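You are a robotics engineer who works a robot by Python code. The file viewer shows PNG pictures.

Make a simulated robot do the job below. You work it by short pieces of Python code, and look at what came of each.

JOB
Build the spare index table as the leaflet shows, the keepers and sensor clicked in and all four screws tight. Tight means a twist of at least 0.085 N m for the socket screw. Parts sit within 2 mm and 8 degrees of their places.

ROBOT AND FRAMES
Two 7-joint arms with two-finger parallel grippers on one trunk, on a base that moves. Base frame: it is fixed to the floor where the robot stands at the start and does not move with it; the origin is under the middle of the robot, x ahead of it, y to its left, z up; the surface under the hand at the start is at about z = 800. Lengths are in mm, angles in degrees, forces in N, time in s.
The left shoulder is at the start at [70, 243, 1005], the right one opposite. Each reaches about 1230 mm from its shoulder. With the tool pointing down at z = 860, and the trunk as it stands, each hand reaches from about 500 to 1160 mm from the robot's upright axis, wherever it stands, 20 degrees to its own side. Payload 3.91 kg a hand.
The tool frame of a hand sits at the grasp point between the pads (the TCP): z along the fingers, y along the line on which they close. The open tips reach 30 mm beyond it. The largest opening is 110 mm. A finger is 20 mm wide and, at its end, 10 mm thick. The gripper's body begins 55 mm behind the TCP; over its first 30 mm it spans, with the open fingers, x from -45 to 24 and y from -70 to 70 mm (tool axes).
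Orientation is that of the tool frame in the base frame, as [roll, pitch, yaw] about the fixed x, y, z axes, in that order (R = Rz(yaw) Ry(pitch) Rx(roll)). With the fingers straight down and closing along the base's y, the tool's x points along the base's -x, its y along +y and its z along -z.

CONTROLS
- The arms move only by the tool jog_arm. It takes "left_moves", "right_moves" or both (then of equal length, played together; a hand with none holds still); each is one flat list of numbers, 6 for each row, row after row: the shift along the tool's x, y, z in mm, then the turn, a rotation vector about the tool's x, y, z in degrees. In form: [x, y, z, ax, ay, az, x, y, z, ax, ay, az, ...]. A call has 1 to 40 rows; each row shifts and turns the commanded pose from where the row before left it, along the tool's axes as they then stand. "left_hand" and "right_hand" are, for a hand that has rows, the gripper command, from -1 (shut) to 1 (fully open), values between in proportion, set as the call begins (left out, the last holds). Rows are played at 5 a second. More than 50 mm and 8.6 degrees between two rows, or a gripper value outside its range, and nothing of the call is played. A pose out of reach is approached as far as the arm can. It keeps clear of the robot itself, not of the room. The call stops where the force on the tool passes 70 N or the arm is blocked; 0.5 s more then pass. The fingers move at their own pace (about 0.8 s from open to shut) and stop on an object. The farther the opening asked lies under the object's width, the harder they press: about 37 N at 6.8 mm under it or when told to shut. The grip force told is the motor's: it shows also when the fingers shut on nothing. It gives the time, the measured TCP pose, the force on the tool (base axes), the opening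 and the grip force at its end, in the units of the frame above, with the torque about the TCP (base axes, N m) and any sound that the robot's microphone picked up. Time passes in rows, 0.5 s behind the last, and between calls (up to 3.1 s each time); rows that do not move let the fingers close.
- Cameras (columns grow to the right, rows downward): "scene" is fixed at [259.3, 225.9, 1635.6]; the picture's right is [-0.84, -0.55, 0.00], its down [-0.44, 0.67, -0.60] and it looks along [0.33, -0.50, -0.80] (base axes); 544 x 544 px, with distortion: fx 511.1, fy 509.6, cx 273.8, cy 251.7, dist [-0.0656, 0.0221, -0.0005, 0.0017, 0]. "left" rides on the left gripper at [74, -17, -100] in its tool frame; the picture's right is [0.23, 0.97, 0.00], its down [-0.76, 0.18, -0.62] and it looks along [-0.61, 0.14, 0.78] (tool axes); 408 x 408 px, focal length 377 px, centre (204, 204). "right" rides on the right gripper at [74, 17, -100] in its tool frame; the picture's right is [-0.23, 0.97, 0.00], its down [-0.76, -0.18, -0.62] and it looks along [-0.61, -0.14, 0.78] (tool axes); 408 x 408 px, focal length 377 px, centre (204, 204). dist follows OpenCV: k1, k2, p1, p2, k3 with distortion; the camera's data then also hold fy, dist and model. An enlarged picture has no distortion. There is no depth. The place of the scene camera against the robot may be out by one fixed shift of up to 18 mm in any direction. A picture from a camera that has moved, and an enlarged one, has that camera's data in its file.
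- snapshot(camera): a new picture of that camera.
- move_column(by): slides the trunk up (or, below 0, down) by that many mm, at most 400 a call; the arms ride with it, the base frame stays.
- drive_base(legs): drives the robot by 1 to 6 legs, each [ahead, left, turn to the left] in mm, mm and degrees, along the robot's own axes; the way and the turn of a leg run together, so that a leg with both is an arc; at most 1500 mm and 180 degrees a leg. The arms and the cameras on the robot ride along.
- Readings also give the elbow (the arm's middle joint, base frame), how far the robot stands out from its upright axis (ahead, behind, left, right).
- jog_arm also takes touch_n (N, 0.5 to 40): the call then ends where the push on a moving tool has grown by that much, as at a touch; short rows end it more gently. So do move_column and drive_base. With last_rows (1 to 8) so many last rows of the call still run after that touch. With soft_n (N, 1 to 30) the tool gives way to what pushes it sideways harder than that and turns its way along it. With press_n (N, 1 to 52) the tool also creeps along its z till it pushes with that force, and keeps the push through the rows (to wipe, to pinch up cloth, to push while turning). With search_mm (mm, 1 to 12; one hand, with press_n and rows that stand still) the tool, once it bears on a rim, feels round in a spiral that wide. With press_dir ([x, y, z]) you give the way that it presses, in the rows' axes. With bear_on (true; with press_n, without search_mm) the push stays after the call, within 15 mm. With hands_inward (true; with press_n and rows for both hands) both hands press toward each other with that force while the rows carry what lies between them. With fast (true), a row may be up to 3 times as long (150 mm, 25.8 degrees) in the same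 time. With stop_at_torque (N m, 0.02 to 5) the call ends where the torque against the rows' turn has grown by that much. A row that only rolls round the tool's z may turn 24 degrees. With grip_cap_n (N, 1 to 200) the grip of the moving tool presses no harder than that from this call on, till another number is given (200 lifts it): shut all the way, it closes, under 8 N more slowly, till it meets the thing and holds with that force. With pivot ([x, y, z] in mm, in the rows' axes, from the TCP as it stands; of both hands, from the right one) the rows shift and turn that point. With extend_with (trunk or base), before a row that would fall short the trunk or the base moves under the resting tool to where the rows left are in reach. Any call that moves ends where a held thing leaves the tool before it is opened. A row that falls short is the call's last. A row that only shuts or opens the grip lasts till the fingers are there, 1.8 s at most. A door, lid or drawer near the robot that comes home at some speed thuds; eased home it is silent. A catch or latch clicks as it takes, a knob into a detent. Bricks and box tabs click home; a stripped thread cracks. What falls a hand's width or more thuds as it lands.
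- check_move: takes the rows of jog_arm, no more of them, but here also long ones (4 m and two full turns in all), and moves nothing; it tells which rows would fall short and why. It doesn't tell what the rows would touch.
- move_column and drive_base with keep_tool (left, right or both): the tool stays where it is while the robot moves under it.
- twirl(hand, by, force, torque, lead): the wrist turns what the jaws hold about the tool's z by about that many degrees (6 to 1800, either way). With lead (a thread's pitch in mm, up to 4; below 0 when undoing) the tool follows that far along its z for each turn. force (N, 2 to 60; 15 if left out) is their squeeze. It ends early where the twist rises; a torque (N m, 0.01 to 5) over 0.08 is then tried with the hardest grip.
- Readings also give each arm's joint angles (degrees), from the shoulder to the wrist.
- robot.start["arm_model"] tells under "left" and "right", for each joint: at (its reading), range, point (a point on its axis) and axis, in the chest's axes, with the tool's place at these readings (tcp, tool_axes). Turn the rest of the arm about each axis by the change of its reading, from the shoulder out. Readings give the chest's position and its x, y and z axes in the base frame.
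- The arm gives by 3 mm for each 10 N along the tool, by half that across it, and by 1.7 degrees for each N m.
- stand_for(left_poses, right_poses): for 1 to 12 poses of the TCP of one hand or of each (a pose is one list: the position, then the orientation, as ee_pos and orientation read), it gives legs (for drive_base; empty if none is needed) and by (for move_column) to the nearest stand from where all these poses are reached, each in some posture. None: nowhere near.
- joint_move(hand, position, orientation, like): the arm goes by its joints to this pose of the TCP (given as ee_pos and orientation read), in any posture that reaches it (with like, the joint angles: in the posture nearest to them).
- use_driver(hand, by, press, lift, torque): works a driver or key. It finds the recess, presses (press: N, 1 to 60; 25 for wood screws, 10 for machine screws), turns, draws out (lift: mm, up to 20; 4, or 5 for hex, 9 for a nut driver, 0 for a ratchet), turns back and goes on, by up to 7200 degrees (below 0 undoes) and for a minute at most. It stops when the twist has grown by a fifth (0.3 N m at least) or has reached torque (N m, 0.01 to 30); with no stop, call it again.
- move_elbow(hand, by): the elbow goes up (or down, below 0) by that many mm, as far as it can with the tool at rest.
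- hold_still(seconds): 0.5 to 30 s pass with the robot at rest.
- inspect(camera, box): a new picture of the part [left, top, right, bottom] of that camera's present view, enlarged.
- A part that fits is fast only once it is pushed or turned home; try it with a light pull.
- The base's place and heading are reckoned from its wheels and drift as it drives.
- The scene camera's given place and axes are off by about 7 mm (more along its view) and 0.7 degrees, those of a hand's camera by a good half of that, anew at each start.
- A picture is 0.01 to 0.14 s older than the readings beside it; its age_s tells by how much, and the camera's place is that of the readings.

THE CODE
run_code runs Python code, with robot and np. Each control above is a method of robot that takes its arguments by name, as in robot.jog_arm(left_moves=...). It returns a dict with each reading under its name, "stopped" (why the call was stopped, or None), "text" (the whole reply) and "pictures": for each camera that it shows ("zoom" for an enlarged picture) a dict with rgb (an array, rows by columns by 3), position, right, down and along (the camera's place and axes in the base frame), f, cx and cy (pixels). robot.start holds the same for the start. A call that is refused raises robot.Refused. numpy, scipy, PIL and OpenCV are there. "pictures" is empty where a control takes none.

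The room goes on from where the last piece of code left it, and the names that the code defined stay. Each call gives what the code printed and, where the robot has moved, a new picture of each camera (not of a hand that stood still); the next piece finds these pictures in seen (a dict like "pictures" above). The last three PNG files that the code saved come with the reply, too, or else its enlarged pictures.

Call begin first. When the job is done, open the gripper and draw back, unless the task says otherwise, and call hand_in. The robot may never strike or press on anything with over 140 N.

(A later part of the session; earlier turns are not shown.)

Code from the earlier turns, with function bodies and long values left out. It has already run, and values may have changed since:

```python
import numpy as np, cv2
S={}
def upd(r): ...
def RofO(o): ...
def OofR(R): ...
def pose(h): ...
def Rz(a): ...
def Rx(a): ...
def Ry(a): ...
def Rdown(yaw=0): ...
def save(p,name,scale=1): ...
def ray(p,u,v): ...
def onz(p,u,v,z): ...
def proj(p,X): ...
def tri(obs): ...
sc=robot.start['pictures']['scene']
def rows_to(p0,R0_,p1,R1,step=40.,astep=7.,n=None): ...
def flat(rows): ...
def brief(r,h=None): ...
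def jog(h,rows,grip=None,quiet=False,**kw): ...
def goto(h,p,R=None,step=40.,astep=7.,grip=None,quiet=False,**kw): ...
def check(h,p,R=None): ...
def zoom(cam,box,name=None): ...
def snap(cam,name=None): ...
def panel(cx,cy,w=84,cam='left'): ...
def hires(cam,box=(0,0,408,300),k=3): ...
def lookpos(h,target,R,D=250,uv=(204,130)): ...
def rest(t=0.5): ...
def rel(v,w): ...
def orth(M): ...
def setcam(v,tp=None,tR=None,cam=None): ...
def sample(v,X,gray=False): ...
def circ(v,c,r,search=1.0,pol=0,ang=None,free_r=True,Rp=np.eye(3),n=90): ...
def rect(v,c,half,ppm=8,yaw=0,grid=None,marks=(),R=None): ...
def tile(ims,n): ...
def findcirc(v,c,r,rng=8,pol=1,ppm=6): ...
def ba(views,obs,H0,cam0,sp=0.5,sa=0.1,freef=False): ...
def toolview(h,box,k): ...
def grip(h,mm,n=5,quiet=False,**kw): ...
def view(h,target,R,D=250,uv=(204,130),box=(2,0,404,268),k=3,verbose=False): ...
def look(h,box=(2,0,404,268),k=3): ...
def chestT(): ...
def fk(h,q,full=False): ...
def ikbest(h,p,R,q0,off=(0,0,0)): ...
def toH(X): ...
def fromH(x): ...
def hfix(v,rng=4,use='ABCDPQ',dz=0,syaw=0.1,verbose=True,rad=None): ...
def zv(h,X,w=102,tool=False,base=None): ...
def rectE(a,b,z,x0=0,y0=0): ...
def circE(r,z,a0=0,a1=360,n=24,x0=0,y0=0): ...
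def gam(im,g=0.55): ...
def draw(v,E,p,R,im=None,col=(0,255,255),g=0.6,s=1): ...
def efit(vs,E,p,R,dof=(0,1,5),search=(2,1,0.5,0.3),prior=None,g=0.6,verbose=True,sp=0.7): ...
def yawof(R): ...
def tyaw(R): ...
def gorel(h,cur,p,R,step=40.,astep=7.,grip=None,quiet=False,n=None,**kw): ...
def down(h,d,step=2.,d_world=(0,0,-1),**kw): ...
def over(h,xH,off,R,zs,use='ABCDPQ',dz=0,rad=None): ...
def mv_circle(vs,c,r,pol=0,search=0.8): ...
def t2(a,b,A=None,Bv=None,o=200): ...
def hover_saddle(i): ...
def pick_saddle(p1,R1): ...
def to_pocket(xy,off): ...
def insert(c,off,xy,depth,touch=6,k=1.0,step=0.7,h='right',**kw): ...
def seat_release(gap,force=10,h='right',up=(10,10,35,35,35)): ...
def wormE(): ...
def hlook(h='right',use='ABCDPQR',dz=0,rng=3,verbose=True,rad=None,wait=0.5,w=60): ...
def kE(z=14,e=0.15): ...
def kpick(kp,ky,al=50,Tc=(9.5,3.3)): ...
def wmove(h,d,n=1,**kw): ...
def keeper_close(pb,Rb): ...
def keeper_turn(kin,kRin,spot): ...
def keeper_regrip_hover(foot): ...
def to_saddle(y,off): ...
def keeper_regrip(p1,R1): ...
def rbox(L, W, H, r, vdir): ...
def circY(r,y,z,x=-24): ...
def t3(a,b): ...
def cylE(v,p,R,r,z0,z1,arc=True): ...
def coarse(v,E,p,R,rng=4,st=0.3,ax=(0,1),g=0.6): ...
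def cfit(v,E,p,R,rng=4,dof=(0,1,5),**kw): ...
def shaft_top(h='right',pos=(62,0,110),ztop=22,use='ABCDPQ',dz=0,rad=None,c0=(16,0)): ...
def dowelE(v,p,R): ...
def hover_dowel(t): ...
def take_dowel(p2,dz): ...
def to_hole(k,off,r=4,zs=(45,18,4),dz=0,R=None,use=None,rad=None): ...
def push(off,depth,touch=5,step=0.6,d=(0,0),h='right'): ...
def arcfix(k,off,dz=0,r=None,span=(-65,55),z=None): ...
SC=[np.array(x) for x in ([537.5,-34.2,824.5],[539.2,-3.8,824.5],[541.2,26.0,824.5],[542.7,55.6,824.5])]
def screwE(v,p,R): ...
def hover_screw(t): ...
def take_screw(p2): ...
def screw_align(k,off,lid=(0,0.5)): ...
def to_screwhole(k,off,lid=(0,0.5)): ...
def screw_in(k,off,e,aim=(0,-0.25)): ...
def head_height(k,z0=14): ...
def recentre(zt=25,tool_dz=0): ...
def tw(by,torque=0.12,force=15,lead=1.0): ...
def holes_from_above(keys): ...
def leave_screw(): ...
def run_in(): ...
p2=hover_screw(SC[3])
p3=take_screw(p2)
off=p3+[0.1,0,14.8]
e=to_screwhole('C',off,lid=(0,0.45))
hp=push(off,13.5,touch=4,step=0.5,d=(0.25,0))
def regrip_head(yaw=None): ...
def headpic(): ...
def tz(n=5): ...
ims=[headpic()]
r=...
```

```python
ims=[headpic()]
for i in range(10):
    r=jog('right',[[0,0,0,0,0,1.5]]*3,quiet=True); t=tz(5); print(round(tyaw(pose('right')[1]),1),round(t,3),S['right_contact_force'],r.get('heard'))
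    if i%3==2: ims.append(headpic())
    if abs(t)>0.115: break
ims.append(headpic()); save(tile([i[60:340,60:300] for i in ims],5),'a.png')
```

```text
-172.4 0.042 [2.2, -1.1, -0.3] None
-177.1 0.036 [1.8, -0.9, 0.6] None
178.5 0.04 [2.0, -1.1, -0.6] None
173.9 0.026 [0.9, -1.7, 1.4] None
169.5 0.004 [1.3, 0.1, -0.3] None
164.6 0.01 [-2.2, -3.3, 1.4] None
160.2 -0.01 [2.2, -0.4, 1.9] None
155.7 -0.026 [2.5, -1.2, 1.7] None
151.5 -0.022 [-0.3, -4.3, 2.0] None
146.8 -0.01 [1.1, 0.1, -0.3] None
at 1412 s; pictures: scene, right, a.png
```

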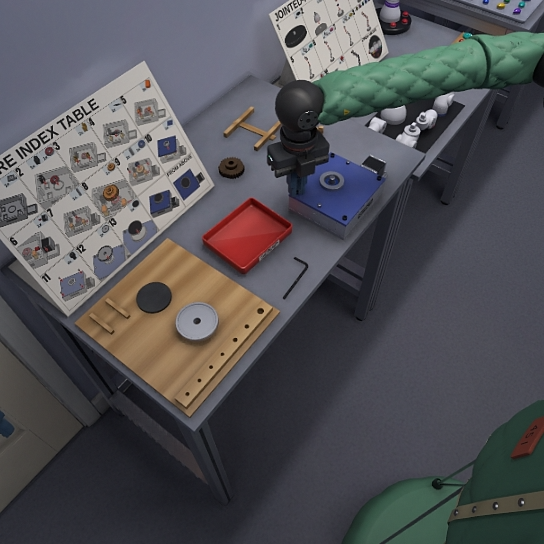

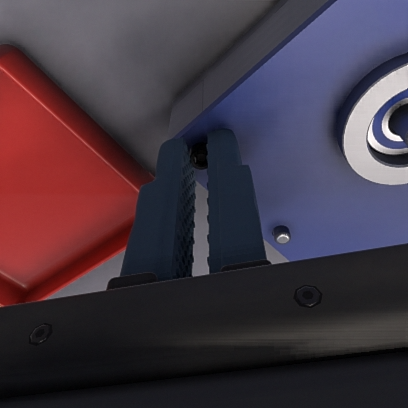

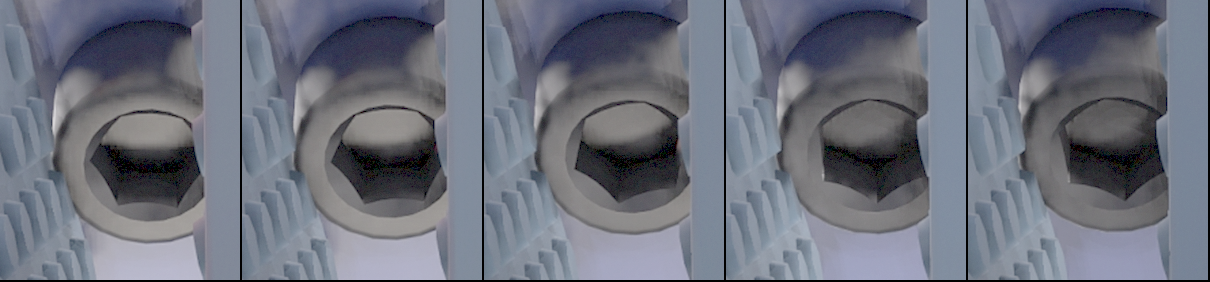

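```python
grip('right',20,n=4,quiet=True)
wmove('right',[0,0,20],n=3,quiet=True); wmove('right',[0,0,80],n=2,quiet=True)
goto('right',[580,-350,1000],Rdown(-120),grip=1,quiet=True)
Y1=view('right',[520,-255,803],Rdown(-100),240); Y2=view('right',[520,-255,803],Rdown(-3),240)
save(np.hstack([gam(Y1['rgb'][100:750,380:900],.6),gam(Y2['rgb'][100:750,300:950],.6)]),'a.png')
```

```text
at 1424 s; pictures: scene, right, a.png
```

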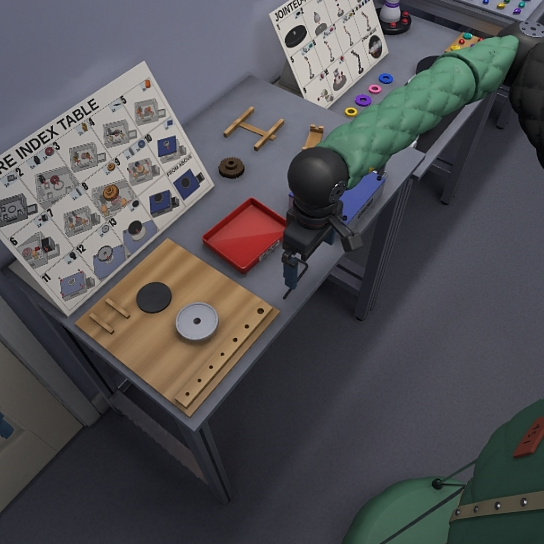

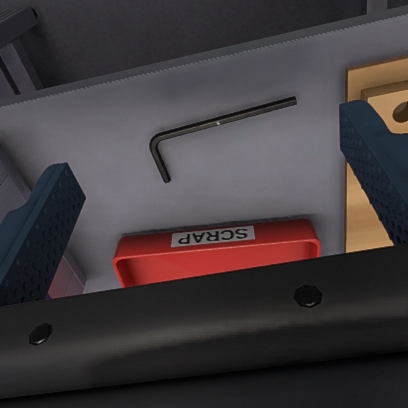

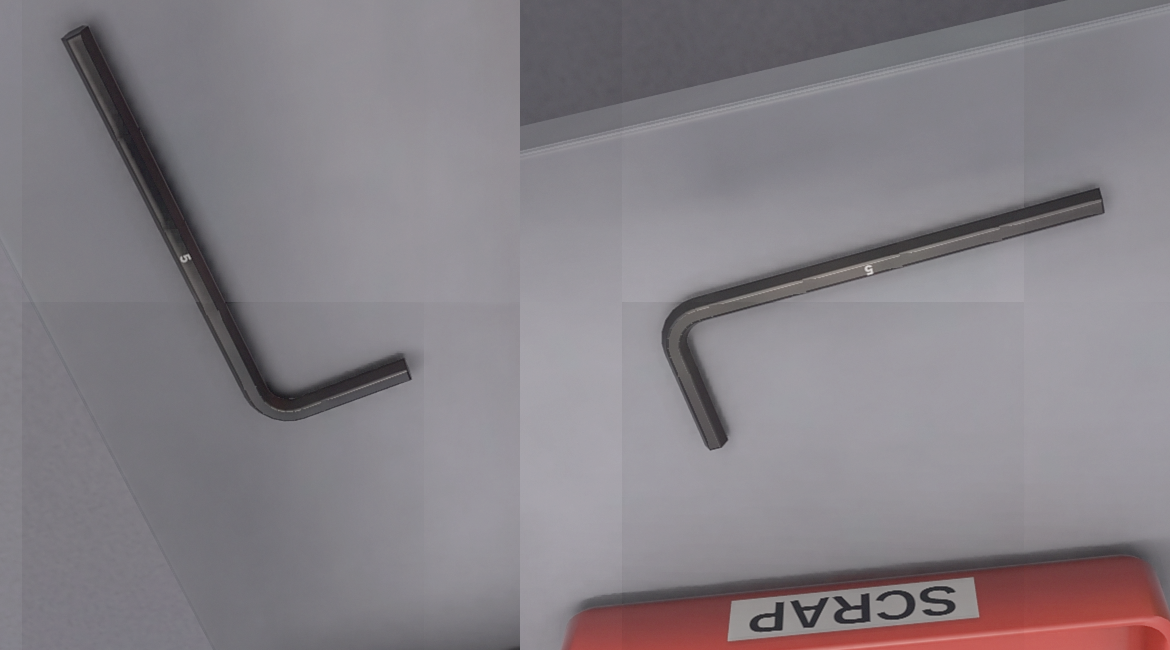

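```python
def ty(a,b): return tri([(Y1,a[0]+380,a[1]+100),(Y2,b[0]-520+300,b[1]+100)])
kl,e1=ty((76,33),(1102,201)); ks,e2=ty((408,368),(716,444)); k5,e3=ty((185,258),(868,270)); print(kl,e1,ks,e2,k5,e3)
print('edge',onz(Y2,300,255,801),onz(Y2,950,108,801),'tray',onz(Y2,360,720,822),onz(Y2,920,670,822))
d=kl-k5; kyaw=np.degrees(np.arctan2(d[1],d[0])); print(kyaw)
KZ=803.3
save(tile([gam(rect(vv,[kl[0],kl[1],KZ]+Rz(kyaw-90)@[12,-42,0],(24,50),11,kyaw-90,grid=5),0.6) for vv in (Y1,Y2)],1),'a.png')
```

```text
[ 515.63 -197.42  803.25] [1.03, 1.03] [ 549.25 -289.24  803.16] [0.75, 0.75] [ 515.84 -244.65  805.8 ] [0.79, 0.79]
edge [ 475.74 -302.65  801.  ] [ 483.6  -179.78  801.  ] tray [ 575.36 -330.31  822.  ] [ 595.93 -202.34  822.  ]
90.25622887010266
at 1424 s; pictures: a.png
```

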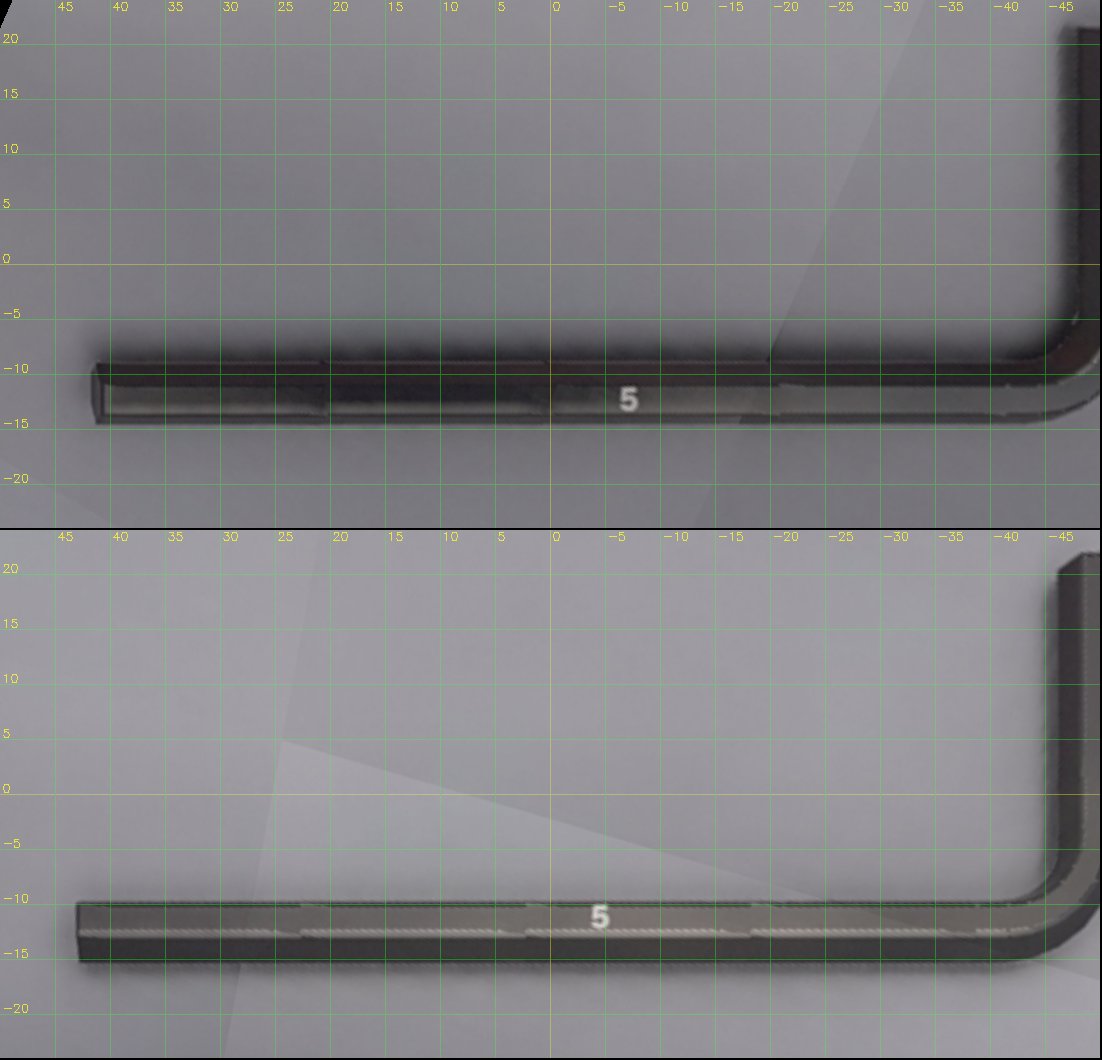

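```python
KEY0=dict(tip=np.array([515.6,-197.4,803.3]),yaw=kyaw)
goto('right',[620,-520,1030],Rdown(0),quiet=True)
RLp=Rdown(kyaw); kg=KEY0['tip']+Rz(kyaw)@[-35,0,0]; print(kg,RLp)
RLh=Rx(-90)@RLp; print(RLh)
ql=S['left_joint angles']
for p,R in (([kg[0],kg[1],831],RLp),([kg[0],kg[1],980],RLp),([540,-215,960],RLh),([560,-215,960],Rz(20)@RLh)):
    print(ikbest('left',p,R,ql))
check('left',[kg[0],kg[1]+60,1000],RLp)
```

```text
[ 515.76 -232.4   803.3 ] [[ 0. -1.  0.]
 [-1. -0.  0.]
 [ 0.  0. -1.]]
[[ 0. -1.  0.]
 [-0. -0. -1.]
 [ 1.  0. -0.]]
(array([  97.67,   10.06, -103.67,  108.34,  -86.56,   76.06,    7.19]), np.float64(33.06195394330752), 2, array([ 537.6 ,  253.67, 1138.94]), np.float64(0.0059287877333503835))
(array([ 112.5 ,   10.43, -102.12,  107.72,  -70.78,   76.49,    2.86]), np.float64(33.42546791389416), 2, array([ 502.96,  257.05, 1274.57]), np.float64(0.006626552281125018))
(array([ 65.07,  32.99, -75.73, 119.11, -68.93,  12.89, -38.37]), np.float64(24.89491534443829), 4, array([435.29, 458.62, 884.33]), np.float64(0.010090529785977024))
(array([  63.04,   32.12,  -75.31,  123.84,   15.61,  -20.51, -126.43]), np.float64(20.16204449249767), 4, array([431.87, 451.43, 867.61]), np.float64(0.034029683747203325))
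every row is in reach
at 1427 s; pictures: scene, right
```

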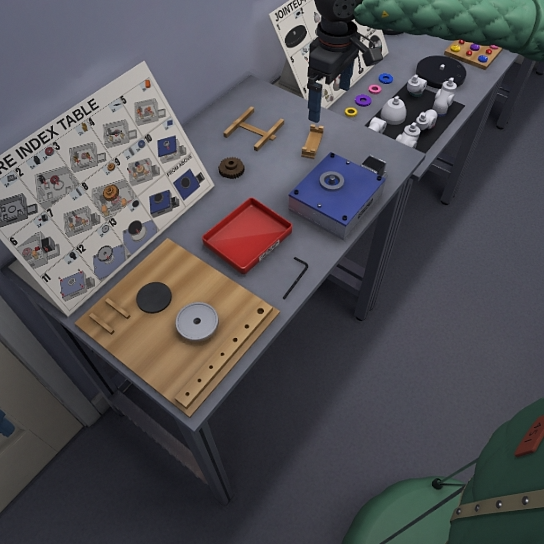

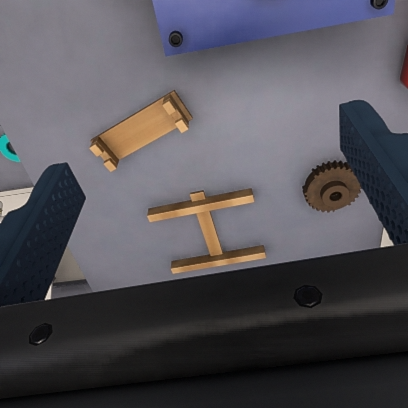

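```python
goto('left',[kg[0],kg[1]+60,1000],RLp,grip=22/55-1,step=35,astep=6)
goto('left',[kg[0],kg[1],900],RLp,step=20,quiet=True)
r=goto('left',[kg[0],kg[1],842],RLp,step=8,touch_n=4); print(S['left_joint angles'],S['left_elbow'])
rest(); v=hires('left',(136,60,272,196),3); save(gam(v['rgb'],0.6),'a.png',1.3)
```

```text
left: p=[ 515.6 -171.2  999.3] o=[-179.9    0.1  -89.5] F=[0.8 0.2 0. ] T=[ 0.   -0.02 -0.02] gap=21.4 g=0.1 t= 1430.3   {"left joints allow a turn about the tool's z of": [170.0, -220.0]}
left: p=[ 514.6 -232.2  842.2] o=[-180.     0.   -89.6] F=[-0.5  0.3  0.3] T=[-0.01 -0.01 -0.02] gap=21.4 g=0.0 t= 1435.4   {"left joints allow a turn about the tool's z of": [180.0, -170.0]}
[104.3, 9.4, -108.0, 110.1, -82.2, 70.7, 7.6] [524.9, 245.5, 1197.0]
at 1436 s; pictures: scene, left, a.png
```

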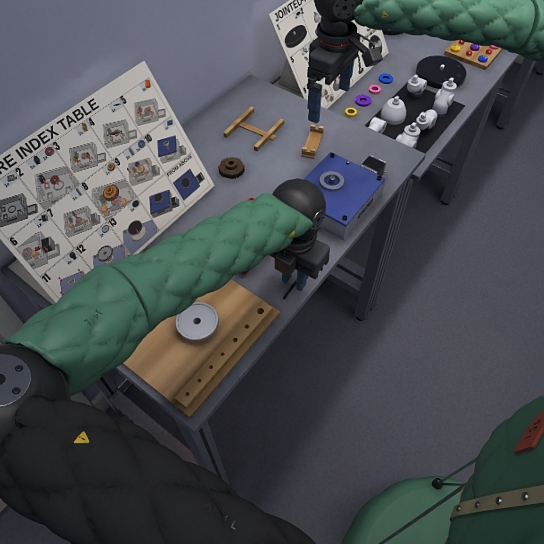

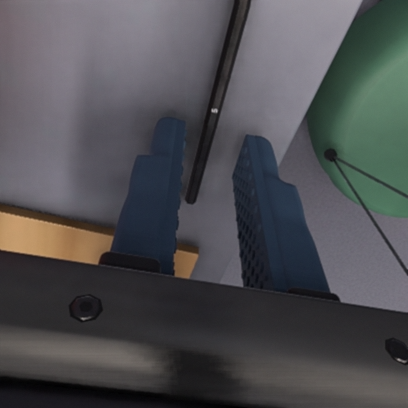

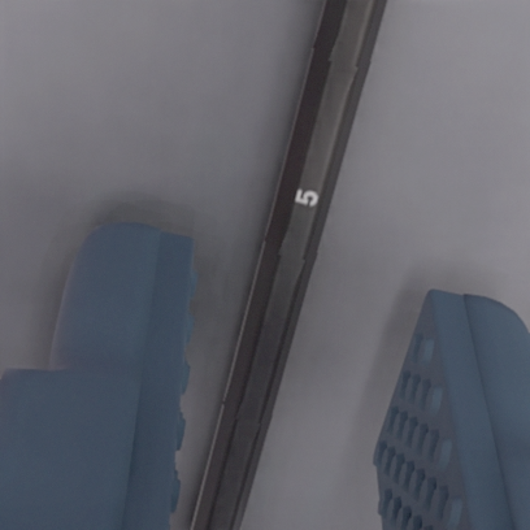

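```python
r=down('left',15,step=0.6,touch_n=2.5,quiet=True); print(r['stopped'] is not None,pose('left')[0],r['left_contact_force'])
r=rest(); print(r['left_contact_force'])
v=hires('left',(136,60,272,196),3); save(gam(v['rgb'],0.6),'a.png',1.3)
```

```text
True [ 514.8 -231.9  829.8] [-0.5, -0.7, 0.9]
[-0.5, -0.3, 0.0]
at 1442 s; pictures: scene, left, a.png
```

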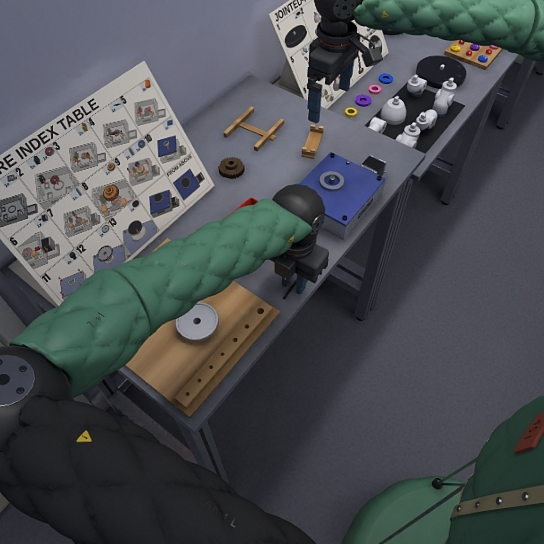

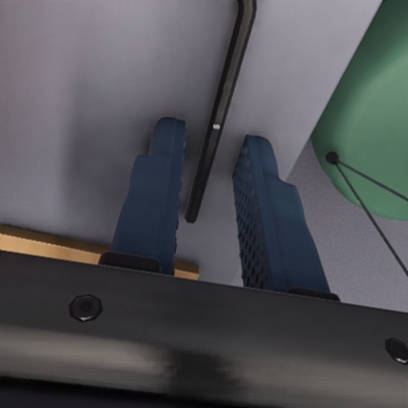

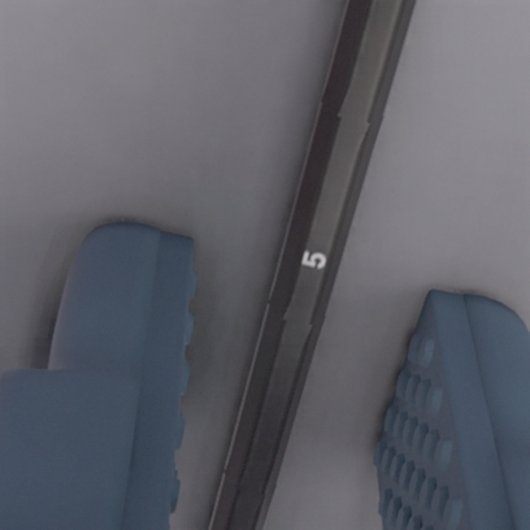

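```python
grip('left',10,n=3,quiet=True)
r=grip('left',0,n=5); LPICK=pose('left')
v0=hires('left',(136,0,272,272),3)
r=wmove('left',[0,0,20],n=8); rest(1)
v=hires('left',(136,0,272,272),3); save(np.hstack([gam(v0['rgb'],0.6),gam(v['rgb'],0.6)]),'a.png')
z=zoom('scene',[265,240,335,310],'b.png')
```

```text
left: p=[ 515.  -232.4  829.8] o=[-180.     0.1  -89.6] F=[ 0.8 -0.8  1.1] T=[-0.02 -0.03 -0.03] gap=4.5 g=36.6 t= 1444.4   {"left joints allow a turn about the tool's z of": [180.0, -190.0]}
left: p=[ 515.1 -232.3  849.3] o=[179.9   0.1 -89.6] F=[-0.6  0.3 -0.4] T=[ 0.    0.01 -0.02] gap=4.5 g=37.1 t= 1446.3   {"left joints allow a turn about the tool's z of": [180.0, -170.0]}
at 1447 s; pictures: scene, left, a.png, b.png
```

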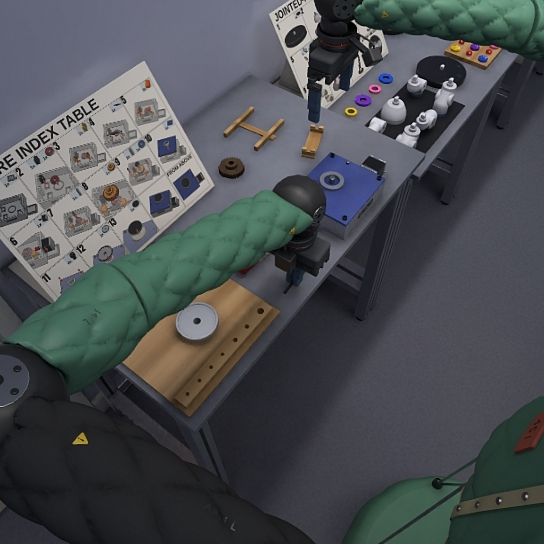

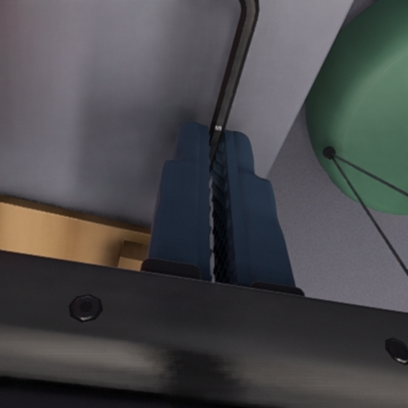

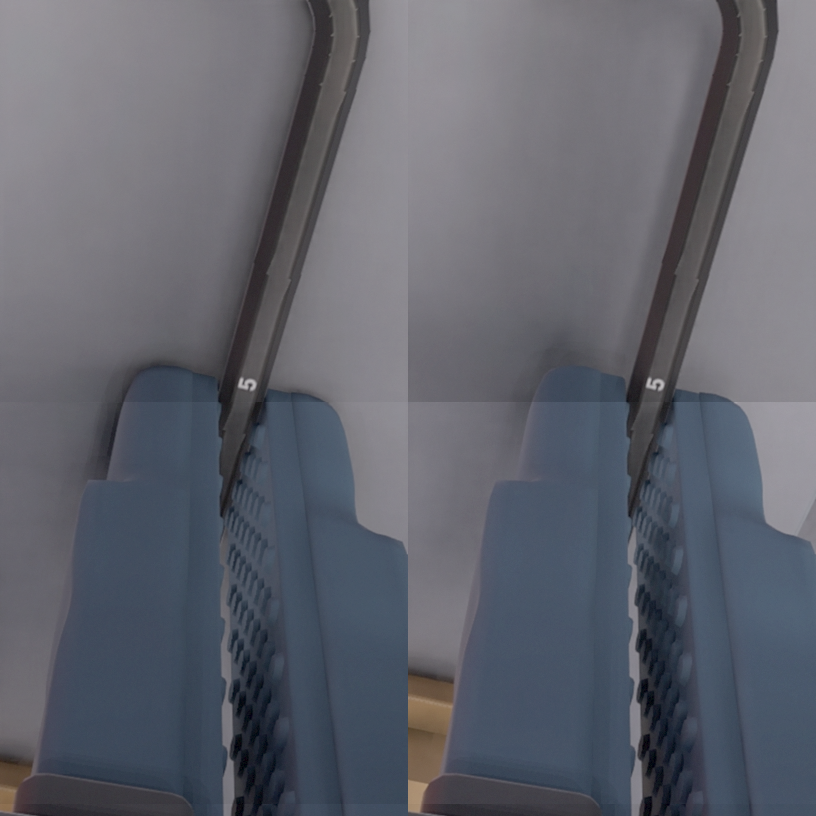

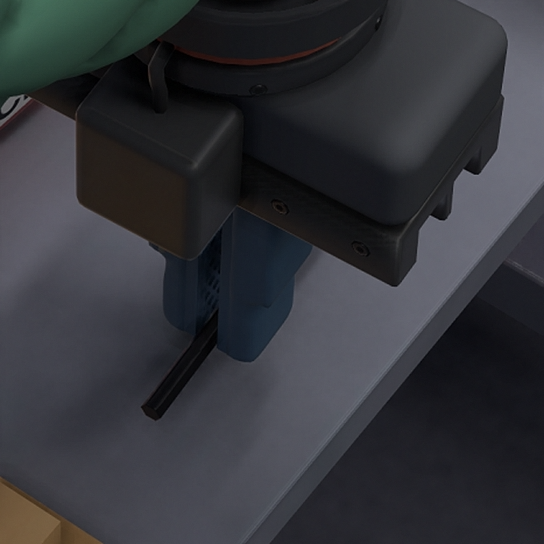

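```python
goto('left',[540,-232,950],RLp,step=15,quiet=True)
RLh=Rx(-90)@Rdown(90)
r=goto('left',[550,-222.5,930],RLh,step=15,astep=4); print(S['left_joint angles'],S['left_elbow'])
r=goto('left',[550,-222.5,910],RLh,step=5,touch_n=4); rest(); print(S['left_joint angles'],S['left_elbow'])
v=hires('left',(136,0,272,272),3); save(gam(v['rgb'],0.6),'a.png',0.7)
```

```text
left: p=[ 549.6 -221.1  928.1] o=[-78.6 -89.8 168.3] F=[0.  1.1 0.1] T=[-0.02  0.01  0.03] gap=0.0 g=27.2 t= 1455.0   {"left joints allow a turn about the tool's z of": [130.0, -340.0], 'heard': 'thud, thud'}
[59.4, 31.7, -71.8, 117.9, -70.8, 16.3, -41.1] [417.9, 444.5, 840.8]
left: p=[ 549. -223.  912.] o=[104.5 -89.9 -14.2] F=[ 0.4  0.8 -0.7] T=[0.01 0.05 0.01] gap=0.0 g=27.2 t= 1456.2   {"left joints allow a turn about the tool's z of": [130.0, -350.0]}
[57.8, 31.5, -71.8, 117.3, -71.1, 16.1, -42.5] [413.5, 443.3, 831.0]
at 1457 s; pictures: scene, left, a.png
```

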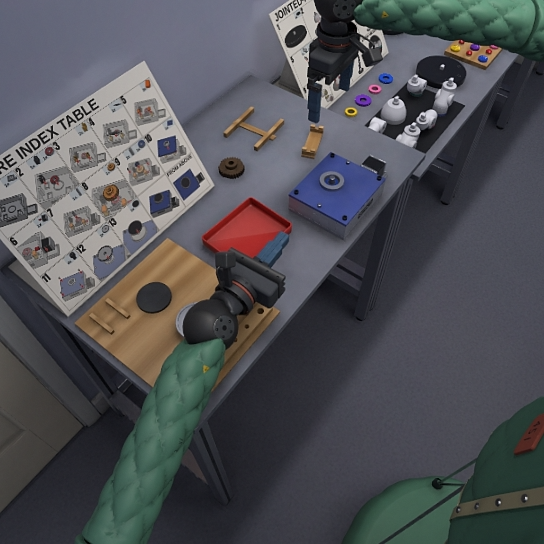

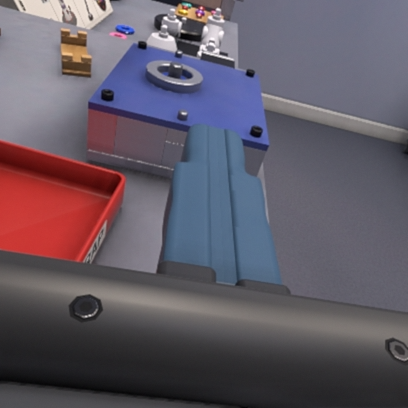

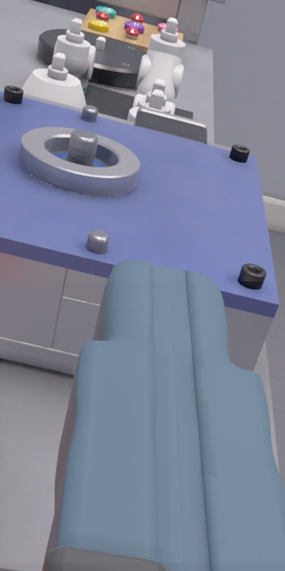

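```python
wmove('left',[0,0,110],n=4,quiet=True)
r=upd(robot.move_elbow(hand='left',by=200)); print(r['left_elbow'],r['left_joint angles'])
goto('left',[540,-100,1050],Rdown(90),step=30,astep=6,quiet=True)
r=goto('left',[530,300,1150],Rdown(0),grip=1); print(r['left_elbow'])
z=zoom('scene',[170,190,370,390],'a.png'); z=zoom('scene',[180,260,460,540],'b.png')
```

```text
[469.1, 464.7, 1067.0] [89.5, 33.8, -94.7, 120.0, 47.7, 5.4, -141.1]
left: p=[ 530.3  299.7 1148.5] o=[-179.9   -0.4  179.6] F=[-0.1  0.   0.2] T=[ 0.02  0.03 -0.02] gap=110.1 g=0.1 t= 1468.6   {"left joints allow a turn about the tool's z of": [40.0, -310.0]}
[178.2, 660.5, 1281.4]
at 1469 s; pictures: scene, left, a.png, b.png
```

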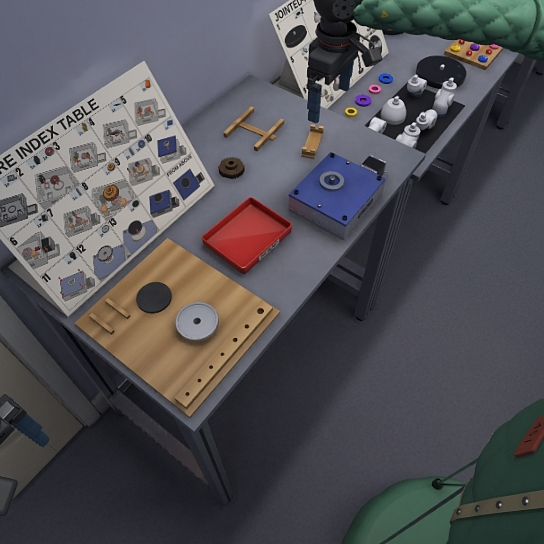

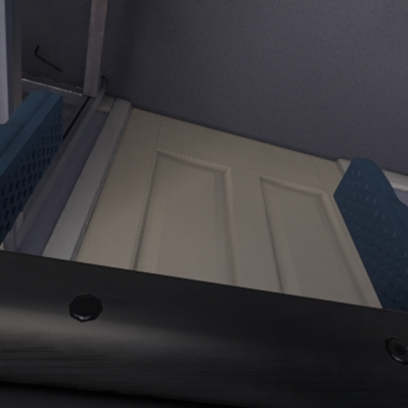

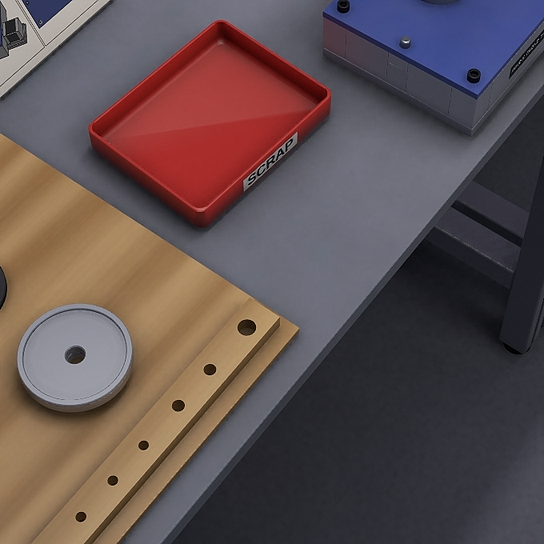

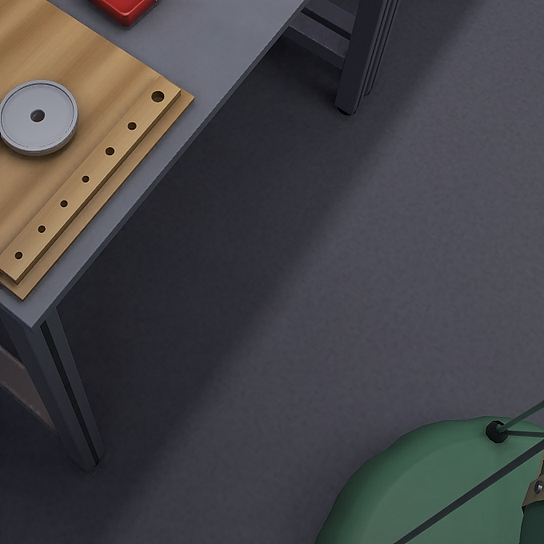

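```python
s=seen['left']; print(onz(s,48,62,0))
z=zoom('left',[0,10,120,130]); save(gam(z['rgb'],0.45),'a.png',1.6)
print('legs',onz(sc,228,500,0),onz(sc,358,319,0))
print(S['trunk travel left (down, up)'],S['stands out'],S['chest position'])
```

```text
[ 958.31 -126.26    0.  ]
legs [536.38  50.64   0.  ] [ 500.86 -705.19    0.  ]
[-521.0, 419.0] [749.0, 270.0, 804.0, 828.0] [-60.9, -50.7, 1075.5]
at 1469 s; pictures: a.png
```

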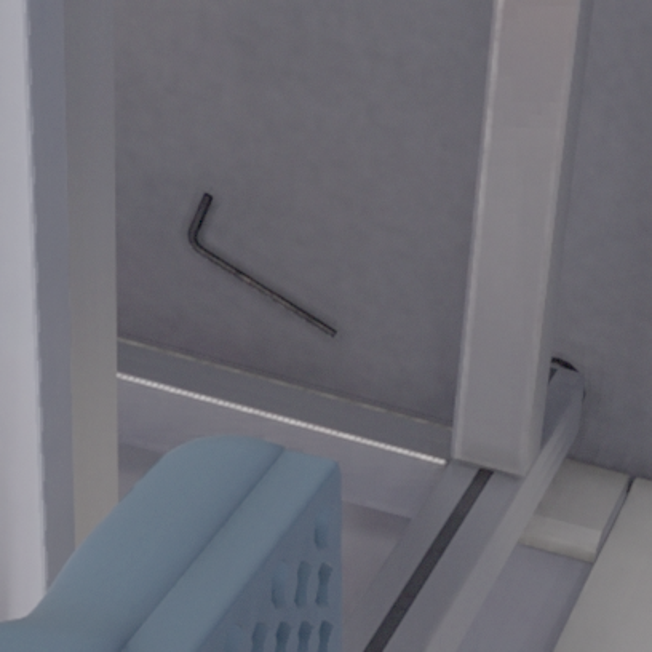

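```python
for n,(u,v_) in dict(tip=(335,333),bend=(193,238),short=(208,195),backleg=(566,365),wall1=(118,337),wall2=(450,425)).items(): print(n,onz(z,u/1.6,v_/1.6,2.5))
print('left cam',z['position'])
q0=S['right_joint angles']; print(q0)
for off_,P in (((0,0,0),([330,-650,1030],)),((0,0,-480),([330,-650,550],[330,-650,250],[450,-450,200],[600,-300,200])),((150,50,-480),([750,-250,200],[900,-130,150],[958,-126,30]))):
    for p in P:
        q,m,j,el,er=ikbest('right',p,Rdown(0),q0,off_); q0=q; print(p,np.round(q),round(m),'J',j,np.round(el),round(er,1))
```

```text
tip [978.21 -82.61   2.5 ]
bend [ 939.35 -163.88    2.5 ]
short [ 912.27 -154.14    2.5 ]
backleg [967.02  55.25   2.5 ]
wall1 [1009.81 -211.26    2.5 ]
wall2 [1021.11  -13.08    2.5 ]
left cam [ 458.2  284.1 1249.5]
[103.9, 71.4, -90.1, 108.6, -81.8, 100.4, -142.1]
[330, -650, 1030] [  47.  119.  -42.  130.  -70.   84. -161.] 14 J 4 [-152. -777. 1261.] 0.0
[330, -650, 550] [  47.  119.  -42.  130.  -70.   84. -161.] 14 J 4 [-152. -777.  781.] 0.0
[330, -650, 250] [  40.  106.  -70.  130.  -99.   60. -152.] 14 J 4 [ -65. -820.  697.] 0.0
[450, -450, 200] [  66.   78.  -90.  129. -110.   74. -127.] 15 J 4 [ 137. -813.  536.] 0.0
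[600, -300, 200] [  80.   54. -101.  114. -104.   75. -118.] 30 J 4 [ 343. -707.  527.] 0.0
[750, -250, 200] [  80.   54. -101.  114. -104.   75. -118.] 30 J 4 [ 493. -657.  527.] 0.0
[900, -130, 150] [  78.   34. -100.   88. -100.   73. -123.] 42 J 6 [ 611. -509.  493.] 0.0
[958, -126, 30] [  69.   26.  -96.   70. -103.   69. -133.] 46 J 6 [ 619. -442.  408.] 0.0
at 1469 s; pictures: none, as the robot has not moved
```

```python
r=goto('right',[470,-600,1050],Rdown(0),quiet=True); print(r['stopped'])
r=goto('right',[340,-660,1050],Rdown(0)); print(r['right_elbow'],r['right_joint angles'])
r=upd(robot.drive_base(legs=[[-30,210,0]])); brief(r); print(r['robot x, y, heading'],r['stands out'],r['right_elbow'],r['left_elbow'])
```

```text
None
right: p=[ 339.  -662.2 1049.6] o=[179.9   0.  180. ] F=[ 0.  -0.4 -0.7] T=[0.02 0.02 0.02] gap=109.8 g=0.0 t= 1471.5   {"right joints allow a turn about the tool's z of": [320.0, -10.0]}
[-98.0, -828.6, 1048.3] [107.9, 104.7, -82.7, 128.0, -78.0, 111.8, -154.6]
left: p=[ 499.9  510.4 1149.5] o=[-179.8   -0.3  179.9] F=[0.2 0.6 0.5] T=[-0.04  0.   -0.01] gap=110.1 g=0.0 | right: p=[ 310.8 -451.7 1048.2] o=[-179.9   -0.1 -179.8] F=[-0.2  0.1  0.4] T=[0.01 0.03 0.01] gap=109.8 g=0.0 t= 1473.8   
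[-97.4, 161.2, 0.3] [659.0, 270.0, 802.0, 856.0] [-125.2, -614.5, 1048.8] [148.1, 868.5, 1285.5]
at 1474 s; pictures: scene, right, left
```

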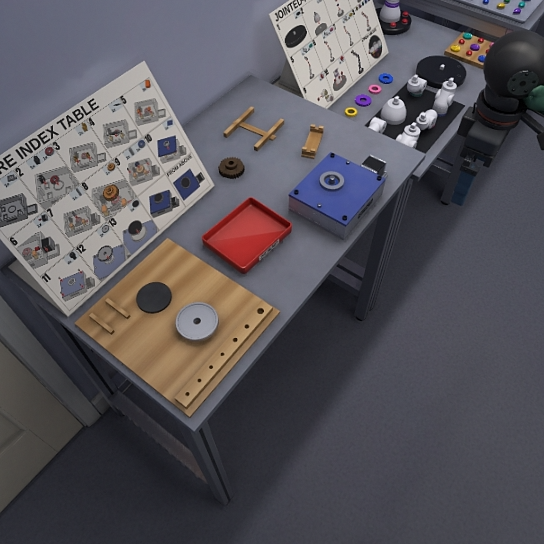

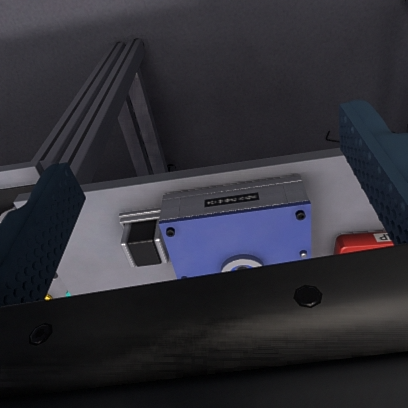

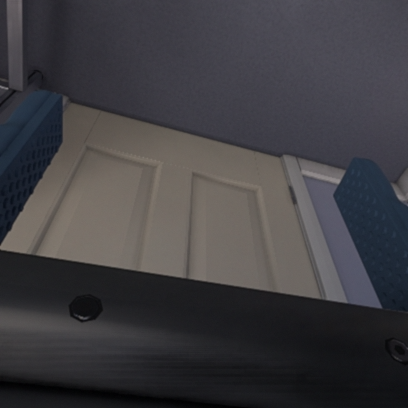

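```python
for by in (-250,-235):
    r=upd(robot.move_column(by=by,touch_n=8)); brief(r); print(r['chest position'],r['trunk travel left (down, up)'],r['right_elbow'],r['left_elbow'])
    if r['stopped']: break
if not r['stopped']:
    r=goto('right',[315,-450,400],Rdown(15)@Ry(-20),step=20); print(r['right_elbow'],r['right_joint angles'])
    U1=look('right',(2,0,404,300),2); save(gam(U1['rgb'],0.5),'a.png',1.3)
```

```text
left: p=[500.2 510.6 899. ] o=[-179.8   -0.3  179.9] F=[ 0.1 -0.4 -0.8] T=[ 0.   -0.02  0.02] gap=110.1 g=0.0 | right: p=[ 310.5 -451.7  800.2] o=[-179.9   -0.1 -179.8] F=[-0.5  0.2 -0.1] T=[ 0.    0.   -0.01] gap=109.8 g=0.1 t= 1489.8   
[-95.3, 157.8, 827.3] [-271.0, 669.0] [-126.6, -619.3, 804.9] [148.9, 870.1, 1039.4]
left: p=[498.7 511.1 665.7] o=[-179.8   -0.3  179.9] F=[0.3 0.8 0.2] T=[ 0.    0.   -0.01] gap=110.1 g=0.1 | right: p=[ 308.3 -451.3  563.6] o=[-179.9   -0.1 -179.8] F=[ 0.5 -0.9 -1. ] T=[ 0.   -0.01  0.03] gap=109.8 g=0.1 t= 1505.0   
[-96.6, 158.5, 592.7] [-36.0, 904.0] [-126.5, -617.0, 566.5] [148.6, 867.8, 804.7]
right: p=[ 316.4 -449.7  427.5] o=[ 179.5   16.8 -168. ] F=[-0.4 -0.8  0.4] T=[ 0.01 -0.05  0.03] gap=109.8 g=0.1 t= 1508.1   {'right hand out of reach, approached as far as the arm can': 'row 8 (row 8: joint 7 at its end (1 is at the shoulder); short by 9.0 mm and 2.0 degrees)', "right joints allow a turn about the tool's z of": [340.0, 0.0]}
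[-223.2, -588.4, 591.3] [90.9, 115.0, -87.6, 134.0, -89.8, 75.7, -172.7]
at 1509 s; pictures: scene, right, left, a.png
```

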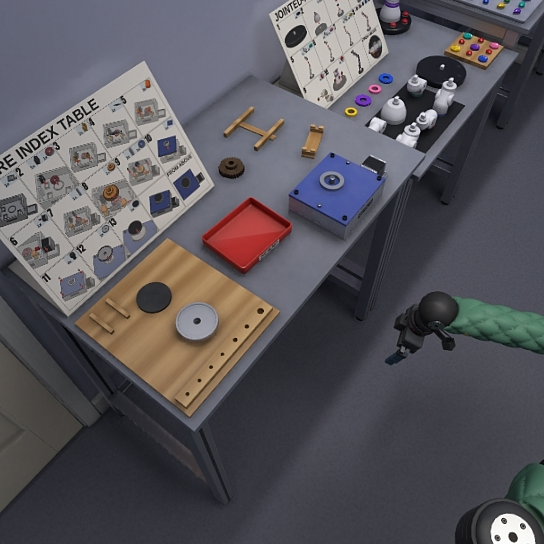

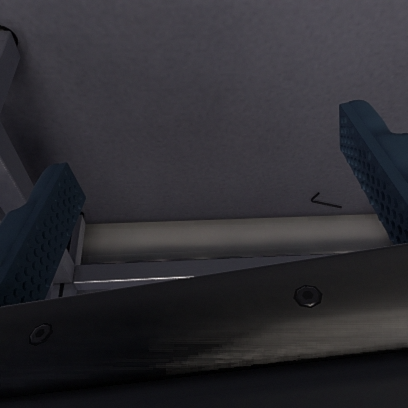

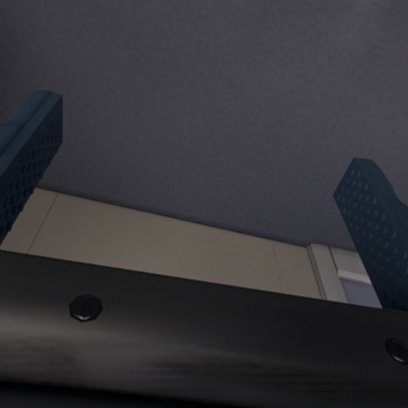

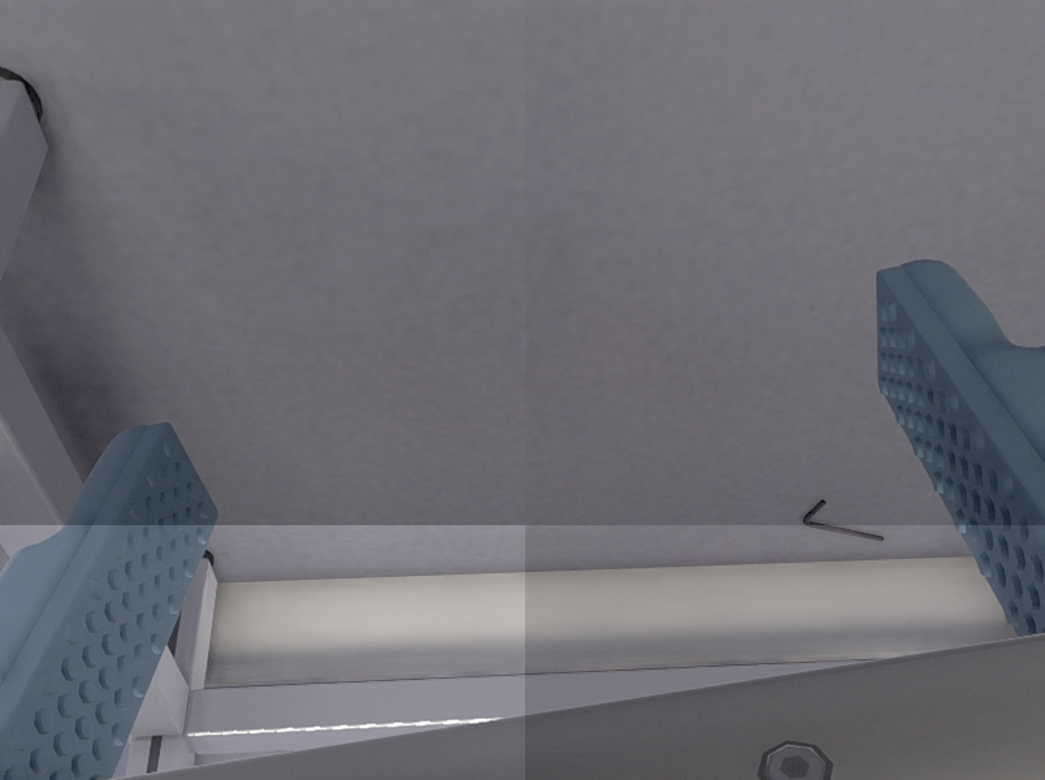

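```python
def st(r,h='right'): print(r['stopped'],{k:v for k,v in r.items() if 'out of reach' in k or k=='heard'},'p',r[h+'_ee_pos'],'el',r[h+'_elbow'],'J',r[h+'_joint angles'],'F',r[h+'_contact_force'],'gap',r[h+'_finger_gap'])
r=goto('right',[360,-400,250],Rdown(0)@Ry(-20),step=25,quiet=True); st(r)
r=goto('right',[480,-260,200],Rdown(0)@Ry(-25),step=25,quiet=True); st(r)
U2=look('right',(2,0,404,300),2)
r=goto('right',[620,-160,160],Rdown(0)@Ry(-40),step=20,quiet=True); st(r)
U3=look('right',(2,0,404,300),2); save(gam(U2['rgb'],0.5),'a.png',1.3); save(gam(U3['rgb'],0.5),'b.png',1.3)
```

```text
None {} p [360.7, -400.2, 251.1] el [-126.9, -617.1, 594.5] J [82.8, 104.3, -106.3, 133.8, -118.3, 55.6, -142.5] F [-0.2, -0.6, 0.0] gap 109.8
None {} p [480.8, -260.7, 199.4] el [89.4, -611.4, 557.2] J [80.3, 80.4, -108.1, 129.6, -133.3, 57.1, -116.2] F [0.0, 0.9, 1.1] gap 109.8
None {} p [619.3, -158.2, 161.0] el [245.4, -546.2, 510.8] J [75.7, 62.3, -106.7, 118.4, -155.3, 55.0, -96.5] F [0.1, 0.1, 0.3] gap 109.8
at 1516 s; pictures: scene, right, a.png, b.png
```

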